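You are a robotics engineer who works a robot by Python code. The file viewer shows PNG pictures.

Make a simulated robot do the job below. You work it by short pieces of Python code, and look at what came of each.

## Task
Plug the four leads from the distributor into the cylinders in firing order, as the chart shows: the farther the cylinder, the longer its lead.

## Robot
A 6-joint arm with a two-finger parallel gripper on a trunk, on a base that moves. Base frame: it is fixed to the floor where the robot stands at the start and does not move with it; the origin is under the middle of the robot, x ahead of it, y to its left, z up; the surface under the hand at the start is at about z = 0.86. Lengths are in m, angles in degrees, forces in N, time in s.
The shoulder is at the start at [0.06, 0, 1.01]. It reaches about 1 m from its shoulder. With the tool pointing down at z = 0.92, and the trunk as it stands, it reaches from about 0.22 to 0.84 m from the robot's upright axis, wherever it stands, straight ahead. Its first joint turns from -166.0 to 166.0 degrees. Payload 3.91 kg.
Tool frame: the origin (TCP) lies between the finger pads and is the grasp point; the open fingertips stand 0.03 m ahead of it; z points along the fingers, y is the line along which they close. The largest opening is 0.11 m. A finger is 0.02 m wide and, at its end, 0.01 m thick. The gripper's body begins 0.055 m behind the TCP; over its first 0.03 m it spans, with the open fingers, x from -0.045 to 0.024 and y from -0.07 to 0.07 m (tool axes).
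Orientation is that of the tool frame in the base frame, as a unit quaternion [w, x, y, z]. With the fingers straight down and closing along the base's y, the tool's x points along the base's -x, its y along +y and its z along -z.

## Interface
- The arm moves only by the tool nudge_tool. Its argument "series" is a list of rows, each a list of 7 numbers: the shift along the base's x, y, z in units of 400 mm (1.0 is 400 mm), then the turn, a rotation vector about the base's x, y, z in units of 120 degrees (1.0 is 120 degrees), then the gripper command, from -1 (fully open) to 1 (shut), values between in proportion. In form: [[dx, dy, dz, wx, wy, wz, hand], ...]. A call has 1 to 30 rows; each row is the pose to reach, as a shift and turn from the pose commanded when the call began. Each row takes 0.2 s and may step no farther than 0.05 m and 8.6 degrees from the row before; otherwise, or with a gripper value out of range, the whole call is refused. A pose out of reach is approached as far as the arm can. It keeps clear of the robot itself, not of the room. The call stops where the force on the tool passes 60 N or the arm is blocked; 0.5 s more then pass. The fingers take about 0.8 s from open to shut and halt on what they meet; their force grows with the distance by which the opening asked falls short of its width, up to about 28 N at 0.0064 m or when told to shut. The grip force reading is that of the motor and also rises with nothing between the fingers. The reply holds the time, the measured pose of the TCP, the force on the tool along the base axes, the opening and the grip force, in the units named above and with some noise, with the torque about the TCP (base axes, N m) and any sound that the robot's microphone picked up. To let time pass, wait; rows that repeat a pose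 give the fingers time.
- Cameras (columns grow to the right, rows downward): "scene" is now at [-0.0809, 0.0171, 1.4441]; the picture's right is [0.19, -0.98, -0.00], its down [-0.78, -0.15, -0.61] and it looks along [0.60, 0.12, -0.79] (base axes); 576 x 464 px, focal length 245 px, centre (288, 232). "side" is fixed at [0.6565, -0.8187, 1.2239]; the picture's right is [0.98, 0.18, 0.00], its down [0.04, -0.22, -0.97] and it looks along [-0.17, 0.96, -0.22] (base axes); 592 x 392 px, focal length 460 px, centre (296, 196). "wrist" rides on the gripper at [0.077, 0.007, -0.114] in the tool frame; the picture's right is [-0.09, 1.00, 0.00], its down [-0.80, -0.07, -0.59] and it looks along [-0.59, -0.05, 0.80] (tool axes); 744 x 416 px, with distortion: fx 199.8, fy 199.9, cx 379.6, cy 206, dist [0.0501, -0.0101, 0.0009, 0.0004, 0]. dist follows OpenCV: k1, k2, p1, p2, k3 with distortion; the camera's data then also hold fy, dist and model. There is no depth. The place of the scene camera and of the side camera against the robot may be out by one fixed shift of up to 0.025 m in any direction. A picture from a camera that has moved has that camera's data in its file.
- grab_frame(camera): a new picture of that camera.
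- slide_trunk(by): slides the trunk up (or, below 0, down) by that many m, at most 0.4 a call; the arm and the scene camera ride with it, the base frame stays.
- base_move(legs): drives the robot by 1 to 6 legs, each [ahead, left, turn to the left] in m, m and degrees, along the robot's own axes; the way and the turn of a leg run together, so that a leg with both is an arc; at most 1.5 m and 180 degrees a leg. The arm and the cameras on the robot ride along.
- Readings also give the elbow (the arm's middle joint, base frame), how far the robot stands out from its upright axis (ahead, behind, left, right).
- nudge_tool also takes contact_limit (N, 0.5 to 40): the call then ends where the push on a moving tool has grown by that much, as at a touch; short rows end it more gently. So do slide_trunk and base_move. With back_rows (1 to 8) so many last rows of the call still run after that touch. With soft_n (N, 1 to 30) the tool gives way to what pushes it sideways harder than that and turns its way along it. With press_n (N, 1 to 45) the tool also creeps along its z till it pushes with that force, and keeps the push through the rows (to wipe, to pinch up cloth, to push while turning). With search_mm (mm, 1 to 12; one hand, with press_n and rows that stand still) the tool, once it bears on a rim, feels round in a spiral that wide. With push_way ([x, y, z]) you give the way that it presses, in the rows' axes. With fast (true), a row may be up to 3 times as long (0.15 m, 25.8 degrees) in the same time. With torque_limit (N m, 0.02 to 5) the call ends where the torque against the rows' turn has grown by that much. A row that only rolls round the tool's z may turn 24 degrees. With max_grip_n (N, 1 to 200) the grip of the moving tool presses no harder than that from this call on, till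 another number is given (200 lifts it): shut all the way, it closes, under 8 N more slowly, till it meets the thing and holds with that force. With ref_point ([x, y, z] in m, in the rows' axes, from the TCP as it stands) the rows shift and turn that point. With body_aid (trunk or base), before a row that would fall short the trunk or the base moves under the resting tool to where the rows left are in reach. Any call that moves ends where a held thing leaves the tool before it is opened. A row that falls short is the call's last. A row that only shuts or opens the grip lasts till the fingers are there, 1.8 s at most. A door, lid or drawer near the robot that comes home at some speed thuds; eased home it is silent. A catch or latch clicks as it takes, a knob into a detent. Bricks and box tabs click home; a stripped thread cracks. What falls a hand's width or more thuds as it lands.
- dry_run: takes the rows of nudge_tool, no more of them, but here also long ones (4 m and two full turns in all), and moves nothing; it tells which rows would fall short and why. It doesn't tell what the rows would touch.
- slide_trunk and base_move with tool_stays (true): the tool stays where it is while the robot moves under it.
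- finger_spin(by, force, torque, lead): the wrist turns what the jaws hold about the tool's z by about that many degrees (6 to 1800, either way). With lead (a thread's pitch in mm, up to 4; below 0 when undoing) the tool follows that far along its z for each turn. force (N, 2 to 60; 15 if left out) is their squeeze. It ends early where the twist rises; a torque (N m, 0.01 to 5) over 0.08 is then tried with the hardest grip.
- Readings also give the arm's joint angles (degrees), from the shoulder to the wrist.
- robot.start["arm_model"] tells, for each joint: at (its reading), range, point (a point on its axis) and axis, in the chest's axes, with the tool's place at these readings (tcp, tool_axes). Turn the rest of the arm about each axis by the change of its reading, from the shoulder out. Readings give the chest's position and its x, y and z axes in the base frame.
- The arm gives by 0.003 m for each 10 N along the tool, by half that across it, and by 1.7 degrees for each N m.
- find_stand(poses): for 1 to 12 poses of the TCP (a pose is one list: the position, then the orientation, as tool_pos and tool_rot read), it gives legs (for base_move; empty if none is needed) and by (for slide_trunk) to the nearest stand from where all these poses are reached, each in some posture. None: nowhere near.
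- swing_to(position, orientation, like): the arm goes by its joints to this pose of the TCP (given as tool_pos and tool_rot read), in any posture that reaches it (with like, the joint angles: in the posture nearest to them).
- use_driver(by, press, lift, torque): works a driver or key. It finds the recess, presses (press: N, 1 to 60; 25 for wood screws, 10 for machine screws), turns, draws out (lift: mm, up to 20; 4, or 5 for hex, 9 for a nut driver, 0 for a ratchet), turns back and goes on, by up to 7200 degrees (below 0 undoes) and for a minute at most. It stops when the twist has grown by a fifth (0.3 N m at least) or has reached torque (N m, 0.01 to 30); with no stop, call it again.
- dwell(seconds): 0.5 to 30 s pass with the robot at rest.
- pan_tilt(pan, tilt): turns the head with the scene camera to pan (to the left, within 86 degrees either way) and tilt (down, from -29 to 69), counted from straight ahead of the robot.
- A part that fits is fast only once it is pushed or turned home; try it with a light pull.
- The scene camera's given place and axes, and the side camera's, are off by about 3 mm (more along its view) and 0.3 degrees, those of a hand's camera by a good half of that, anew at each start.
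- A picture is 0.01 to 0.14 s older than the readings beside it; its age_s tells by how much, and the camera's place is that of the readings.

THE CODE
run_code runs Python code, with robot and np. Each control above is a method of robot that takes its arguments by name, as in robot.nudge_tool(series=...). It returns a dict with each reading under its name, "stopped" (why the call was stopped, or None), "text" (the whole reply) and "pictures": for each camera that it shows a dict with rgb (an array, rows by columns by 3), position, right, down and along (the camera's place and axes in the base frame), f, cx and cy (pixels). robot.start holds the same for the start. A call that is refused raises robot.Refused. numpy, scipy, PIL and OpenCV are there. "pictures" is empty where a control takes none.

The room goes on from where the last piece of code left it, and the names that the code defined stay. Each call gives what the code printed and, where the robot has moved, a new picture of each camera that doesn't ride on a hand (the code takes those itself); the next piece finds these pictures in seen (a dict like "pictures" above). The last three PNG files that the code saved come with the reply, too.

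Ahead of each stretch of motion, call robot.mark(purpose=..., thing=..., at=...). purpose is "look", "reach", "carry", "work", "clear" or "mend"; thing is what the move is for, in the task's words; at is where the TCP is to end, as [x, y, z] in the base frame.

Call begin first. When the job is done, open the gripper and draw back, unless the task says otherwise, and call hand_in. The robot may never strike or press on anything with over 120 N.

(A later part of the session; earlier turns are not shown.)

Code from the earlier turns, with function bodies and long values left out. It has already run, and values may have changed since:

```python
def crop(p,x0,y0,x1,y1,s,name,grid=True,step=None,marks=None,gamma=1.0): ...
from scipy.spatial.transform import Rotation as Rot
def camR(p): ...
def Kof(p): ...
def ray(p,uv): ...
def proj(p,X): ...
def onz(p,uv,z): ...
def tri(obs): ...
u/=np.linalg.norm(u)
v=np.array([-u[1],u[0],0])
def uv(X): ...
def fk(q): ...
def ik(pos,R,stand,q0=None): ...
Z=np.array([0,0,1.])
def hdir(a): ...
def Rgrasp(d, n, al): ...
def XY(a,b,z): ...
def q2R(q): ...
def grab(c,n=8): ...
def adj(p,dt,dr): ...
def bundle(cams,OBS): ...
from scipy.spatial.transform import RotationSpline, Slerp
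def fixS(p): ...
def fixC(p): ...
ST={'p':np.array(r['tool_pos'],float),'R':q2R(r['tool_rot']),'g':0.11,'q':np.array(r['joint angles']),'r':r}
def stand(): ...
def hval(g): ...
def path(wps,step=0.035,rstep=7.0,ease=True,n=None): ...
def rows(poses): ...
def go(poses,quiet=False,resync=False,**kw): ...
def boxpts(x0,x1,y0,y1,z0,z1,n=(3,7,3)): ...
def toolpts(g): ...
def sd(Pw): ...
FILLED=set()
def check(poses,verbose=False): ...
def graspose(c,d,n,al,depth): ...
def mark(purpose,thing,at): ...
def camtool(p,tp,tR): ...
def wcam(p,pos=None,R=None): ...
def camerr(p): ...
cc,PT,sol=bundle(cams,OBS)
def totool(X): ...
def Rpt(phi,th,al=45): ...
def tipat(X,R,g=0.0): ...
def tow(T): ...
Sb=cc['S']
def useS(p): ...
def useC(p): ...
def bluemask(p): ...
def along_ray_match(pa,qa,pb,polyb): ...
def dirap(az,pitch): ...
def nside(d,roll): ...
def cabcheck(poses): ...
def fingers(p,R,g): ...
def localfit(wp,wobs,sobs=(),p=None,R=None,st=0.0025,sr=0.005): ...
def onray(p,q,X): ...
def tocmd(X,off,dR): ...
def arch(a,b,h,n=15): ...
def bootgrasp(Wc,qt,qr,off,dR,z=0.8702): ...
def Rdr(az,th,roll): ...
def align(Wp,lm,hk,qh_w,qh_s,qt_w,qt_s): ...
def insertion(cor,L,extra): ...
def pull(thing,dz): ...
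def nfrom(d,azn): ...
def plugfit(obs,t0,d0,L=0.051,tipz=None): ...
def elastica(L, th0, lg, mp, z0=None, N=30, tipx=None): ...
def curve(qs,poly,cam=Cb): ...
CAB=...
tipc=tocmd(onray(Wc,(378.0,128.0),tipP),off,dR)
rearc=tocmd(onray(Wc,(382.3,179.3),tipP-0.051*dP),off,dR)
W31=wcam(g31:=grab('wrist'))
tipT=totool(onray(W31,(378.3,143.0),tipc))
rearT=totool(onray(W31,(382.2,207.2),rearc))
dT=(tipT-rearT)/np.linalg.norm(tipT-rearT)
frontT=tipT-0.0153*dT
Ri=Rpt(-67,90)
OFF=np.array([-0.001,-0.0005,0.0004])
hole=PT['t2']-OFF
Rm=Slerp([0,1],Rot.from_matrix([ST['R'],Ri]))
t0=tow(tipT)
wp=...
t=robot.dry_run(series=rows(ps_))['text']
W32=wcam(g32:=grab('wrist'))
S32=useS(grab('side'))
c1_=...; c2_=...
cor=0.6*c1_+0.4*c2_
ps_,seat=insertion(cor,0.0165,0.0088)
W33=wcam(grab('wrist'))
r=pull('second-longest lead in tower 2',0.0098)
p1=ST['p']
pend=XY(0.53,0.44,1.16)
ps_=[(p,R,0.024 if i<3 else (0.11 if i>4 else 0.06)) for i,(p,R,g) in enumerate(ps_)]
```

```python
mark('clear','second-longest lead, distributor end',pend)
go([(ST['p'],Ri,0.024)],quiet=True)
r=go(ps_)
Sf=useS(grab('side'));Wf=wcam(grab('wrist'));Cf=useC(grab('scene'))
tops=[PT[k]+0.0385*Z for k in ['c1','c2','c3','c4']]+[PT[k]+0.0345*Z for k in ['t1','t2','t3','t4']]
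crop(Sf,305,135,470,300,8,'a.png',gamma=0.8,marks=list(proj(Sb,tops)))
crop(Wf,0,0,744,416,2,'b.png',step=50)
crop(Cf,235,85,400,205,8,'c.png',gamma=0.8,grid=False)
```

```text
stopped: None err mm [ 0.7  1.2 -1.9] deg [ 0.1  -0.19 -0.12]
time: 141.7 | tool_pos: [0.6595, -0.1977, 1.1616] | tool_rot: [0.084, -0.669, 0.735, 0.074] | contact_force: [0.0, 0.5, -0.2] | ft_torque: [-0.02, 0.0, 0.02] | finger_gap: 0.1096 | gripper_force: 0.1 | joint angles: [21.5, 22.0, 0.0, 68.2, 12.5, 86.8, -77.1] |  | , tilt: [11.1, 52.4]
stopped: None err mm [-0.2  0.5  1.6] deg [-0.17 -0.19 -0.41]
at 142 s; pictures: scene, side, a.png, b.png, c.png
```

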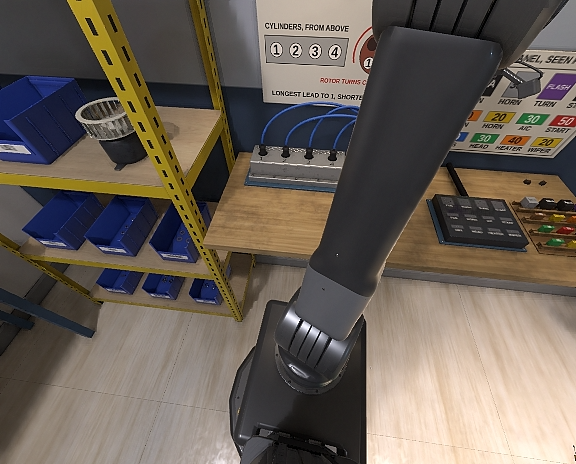

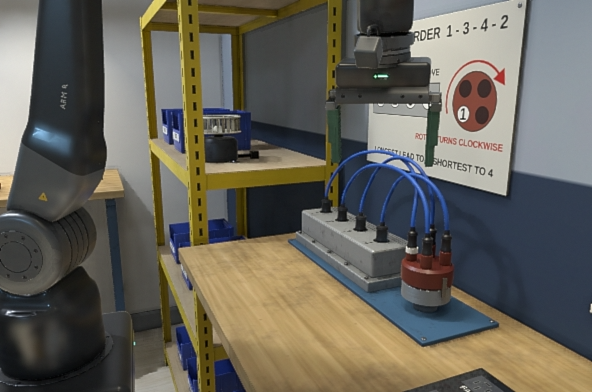

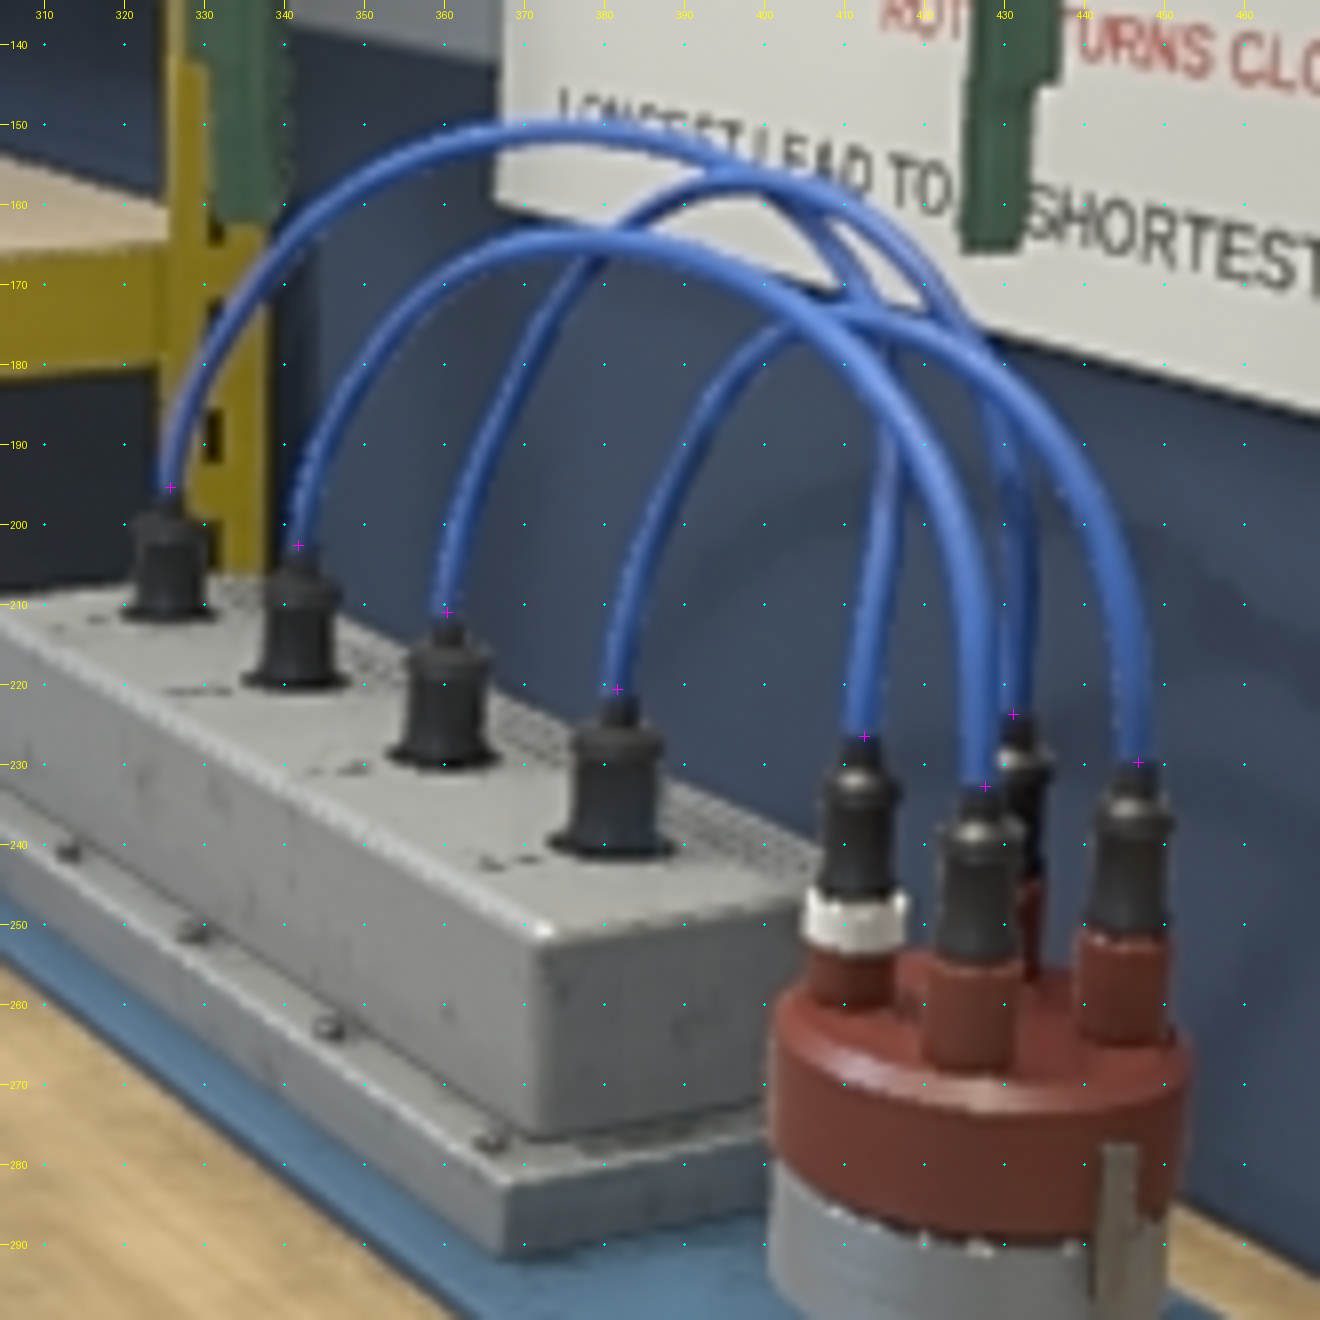

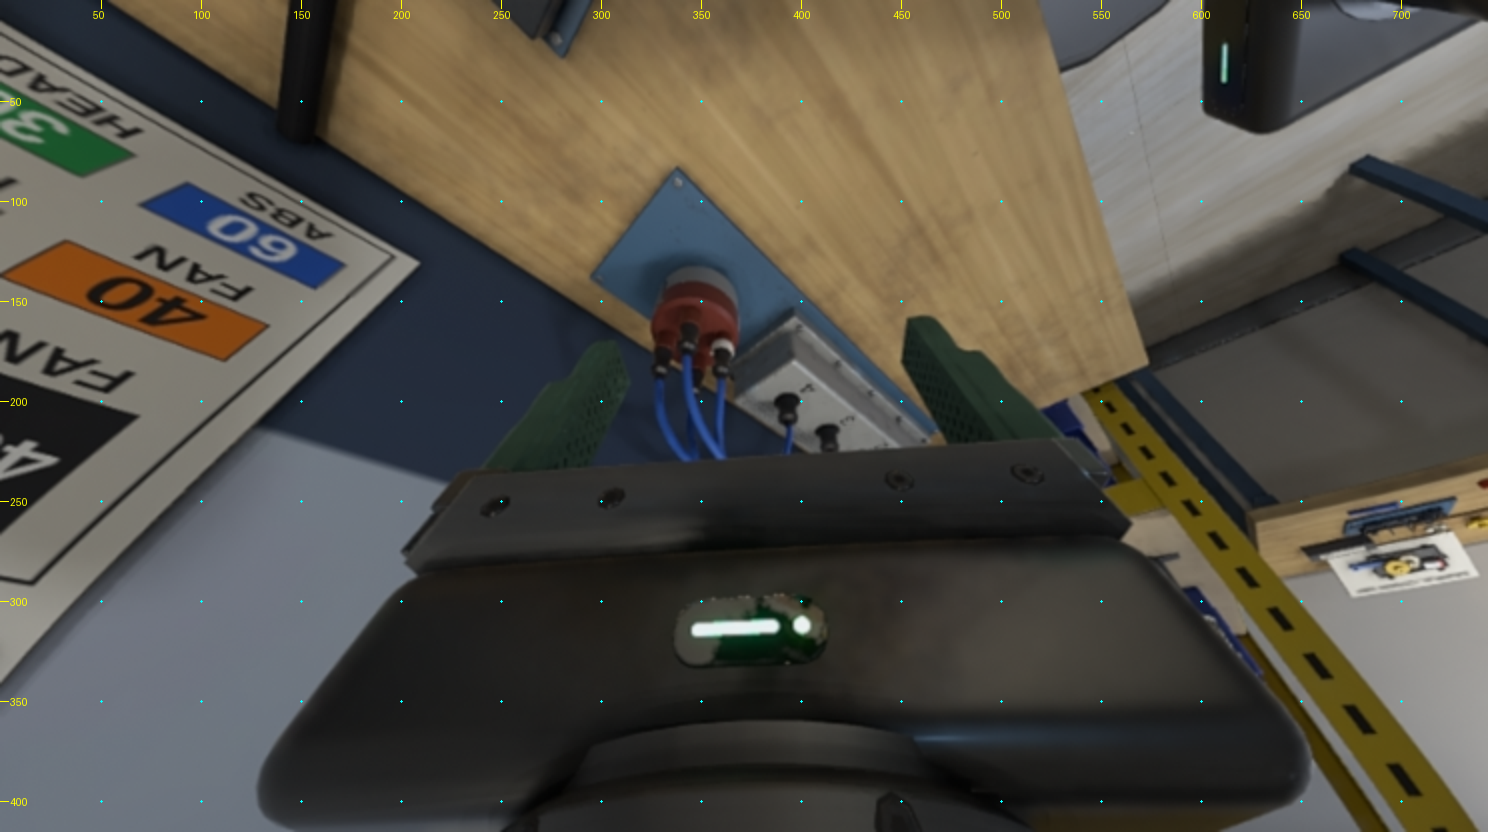

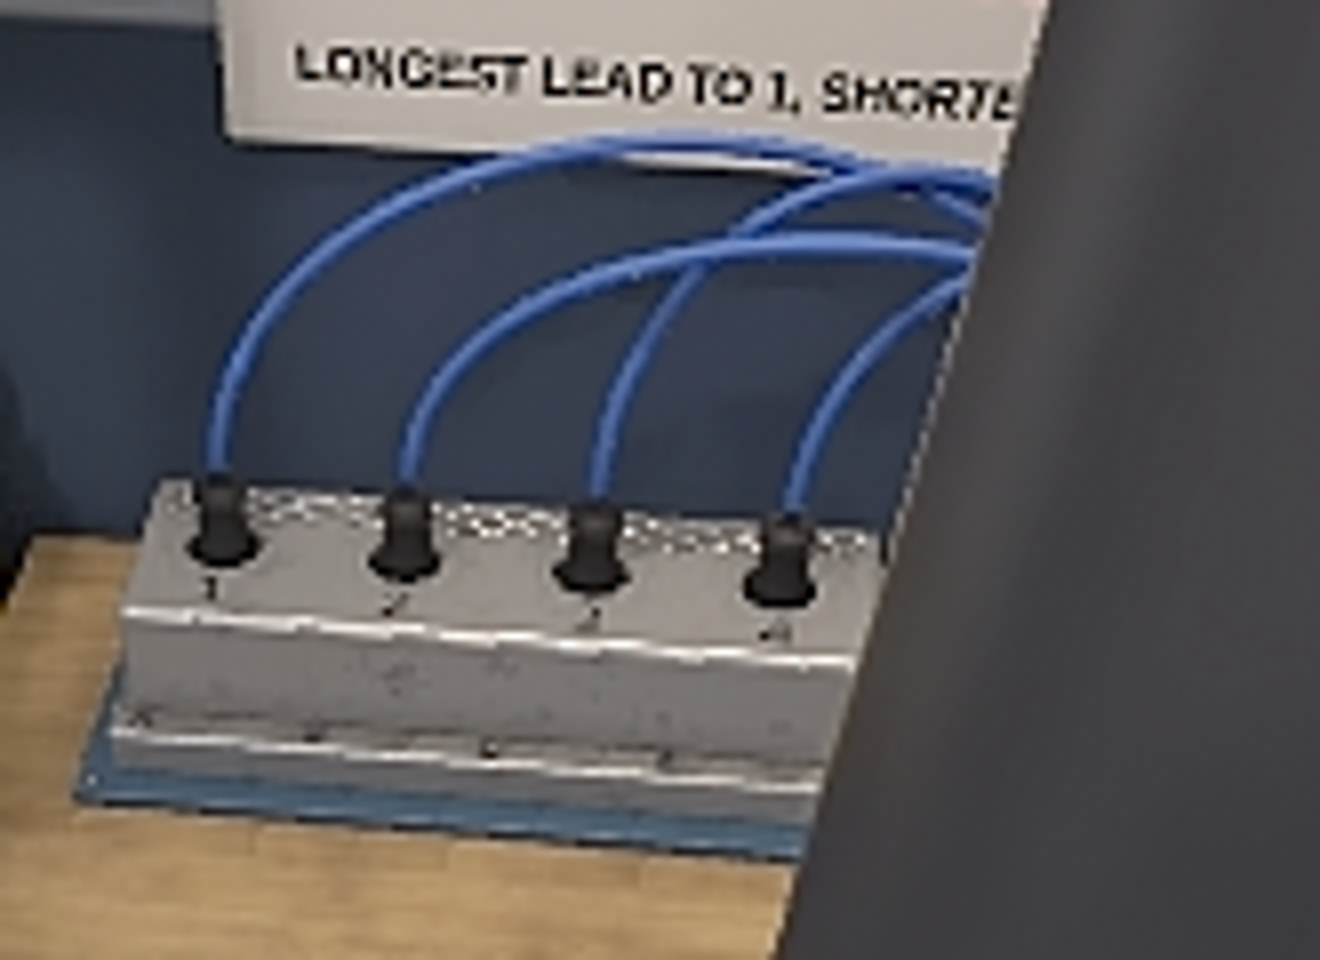

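Request:
hand_in()

```text
Handed in.
```

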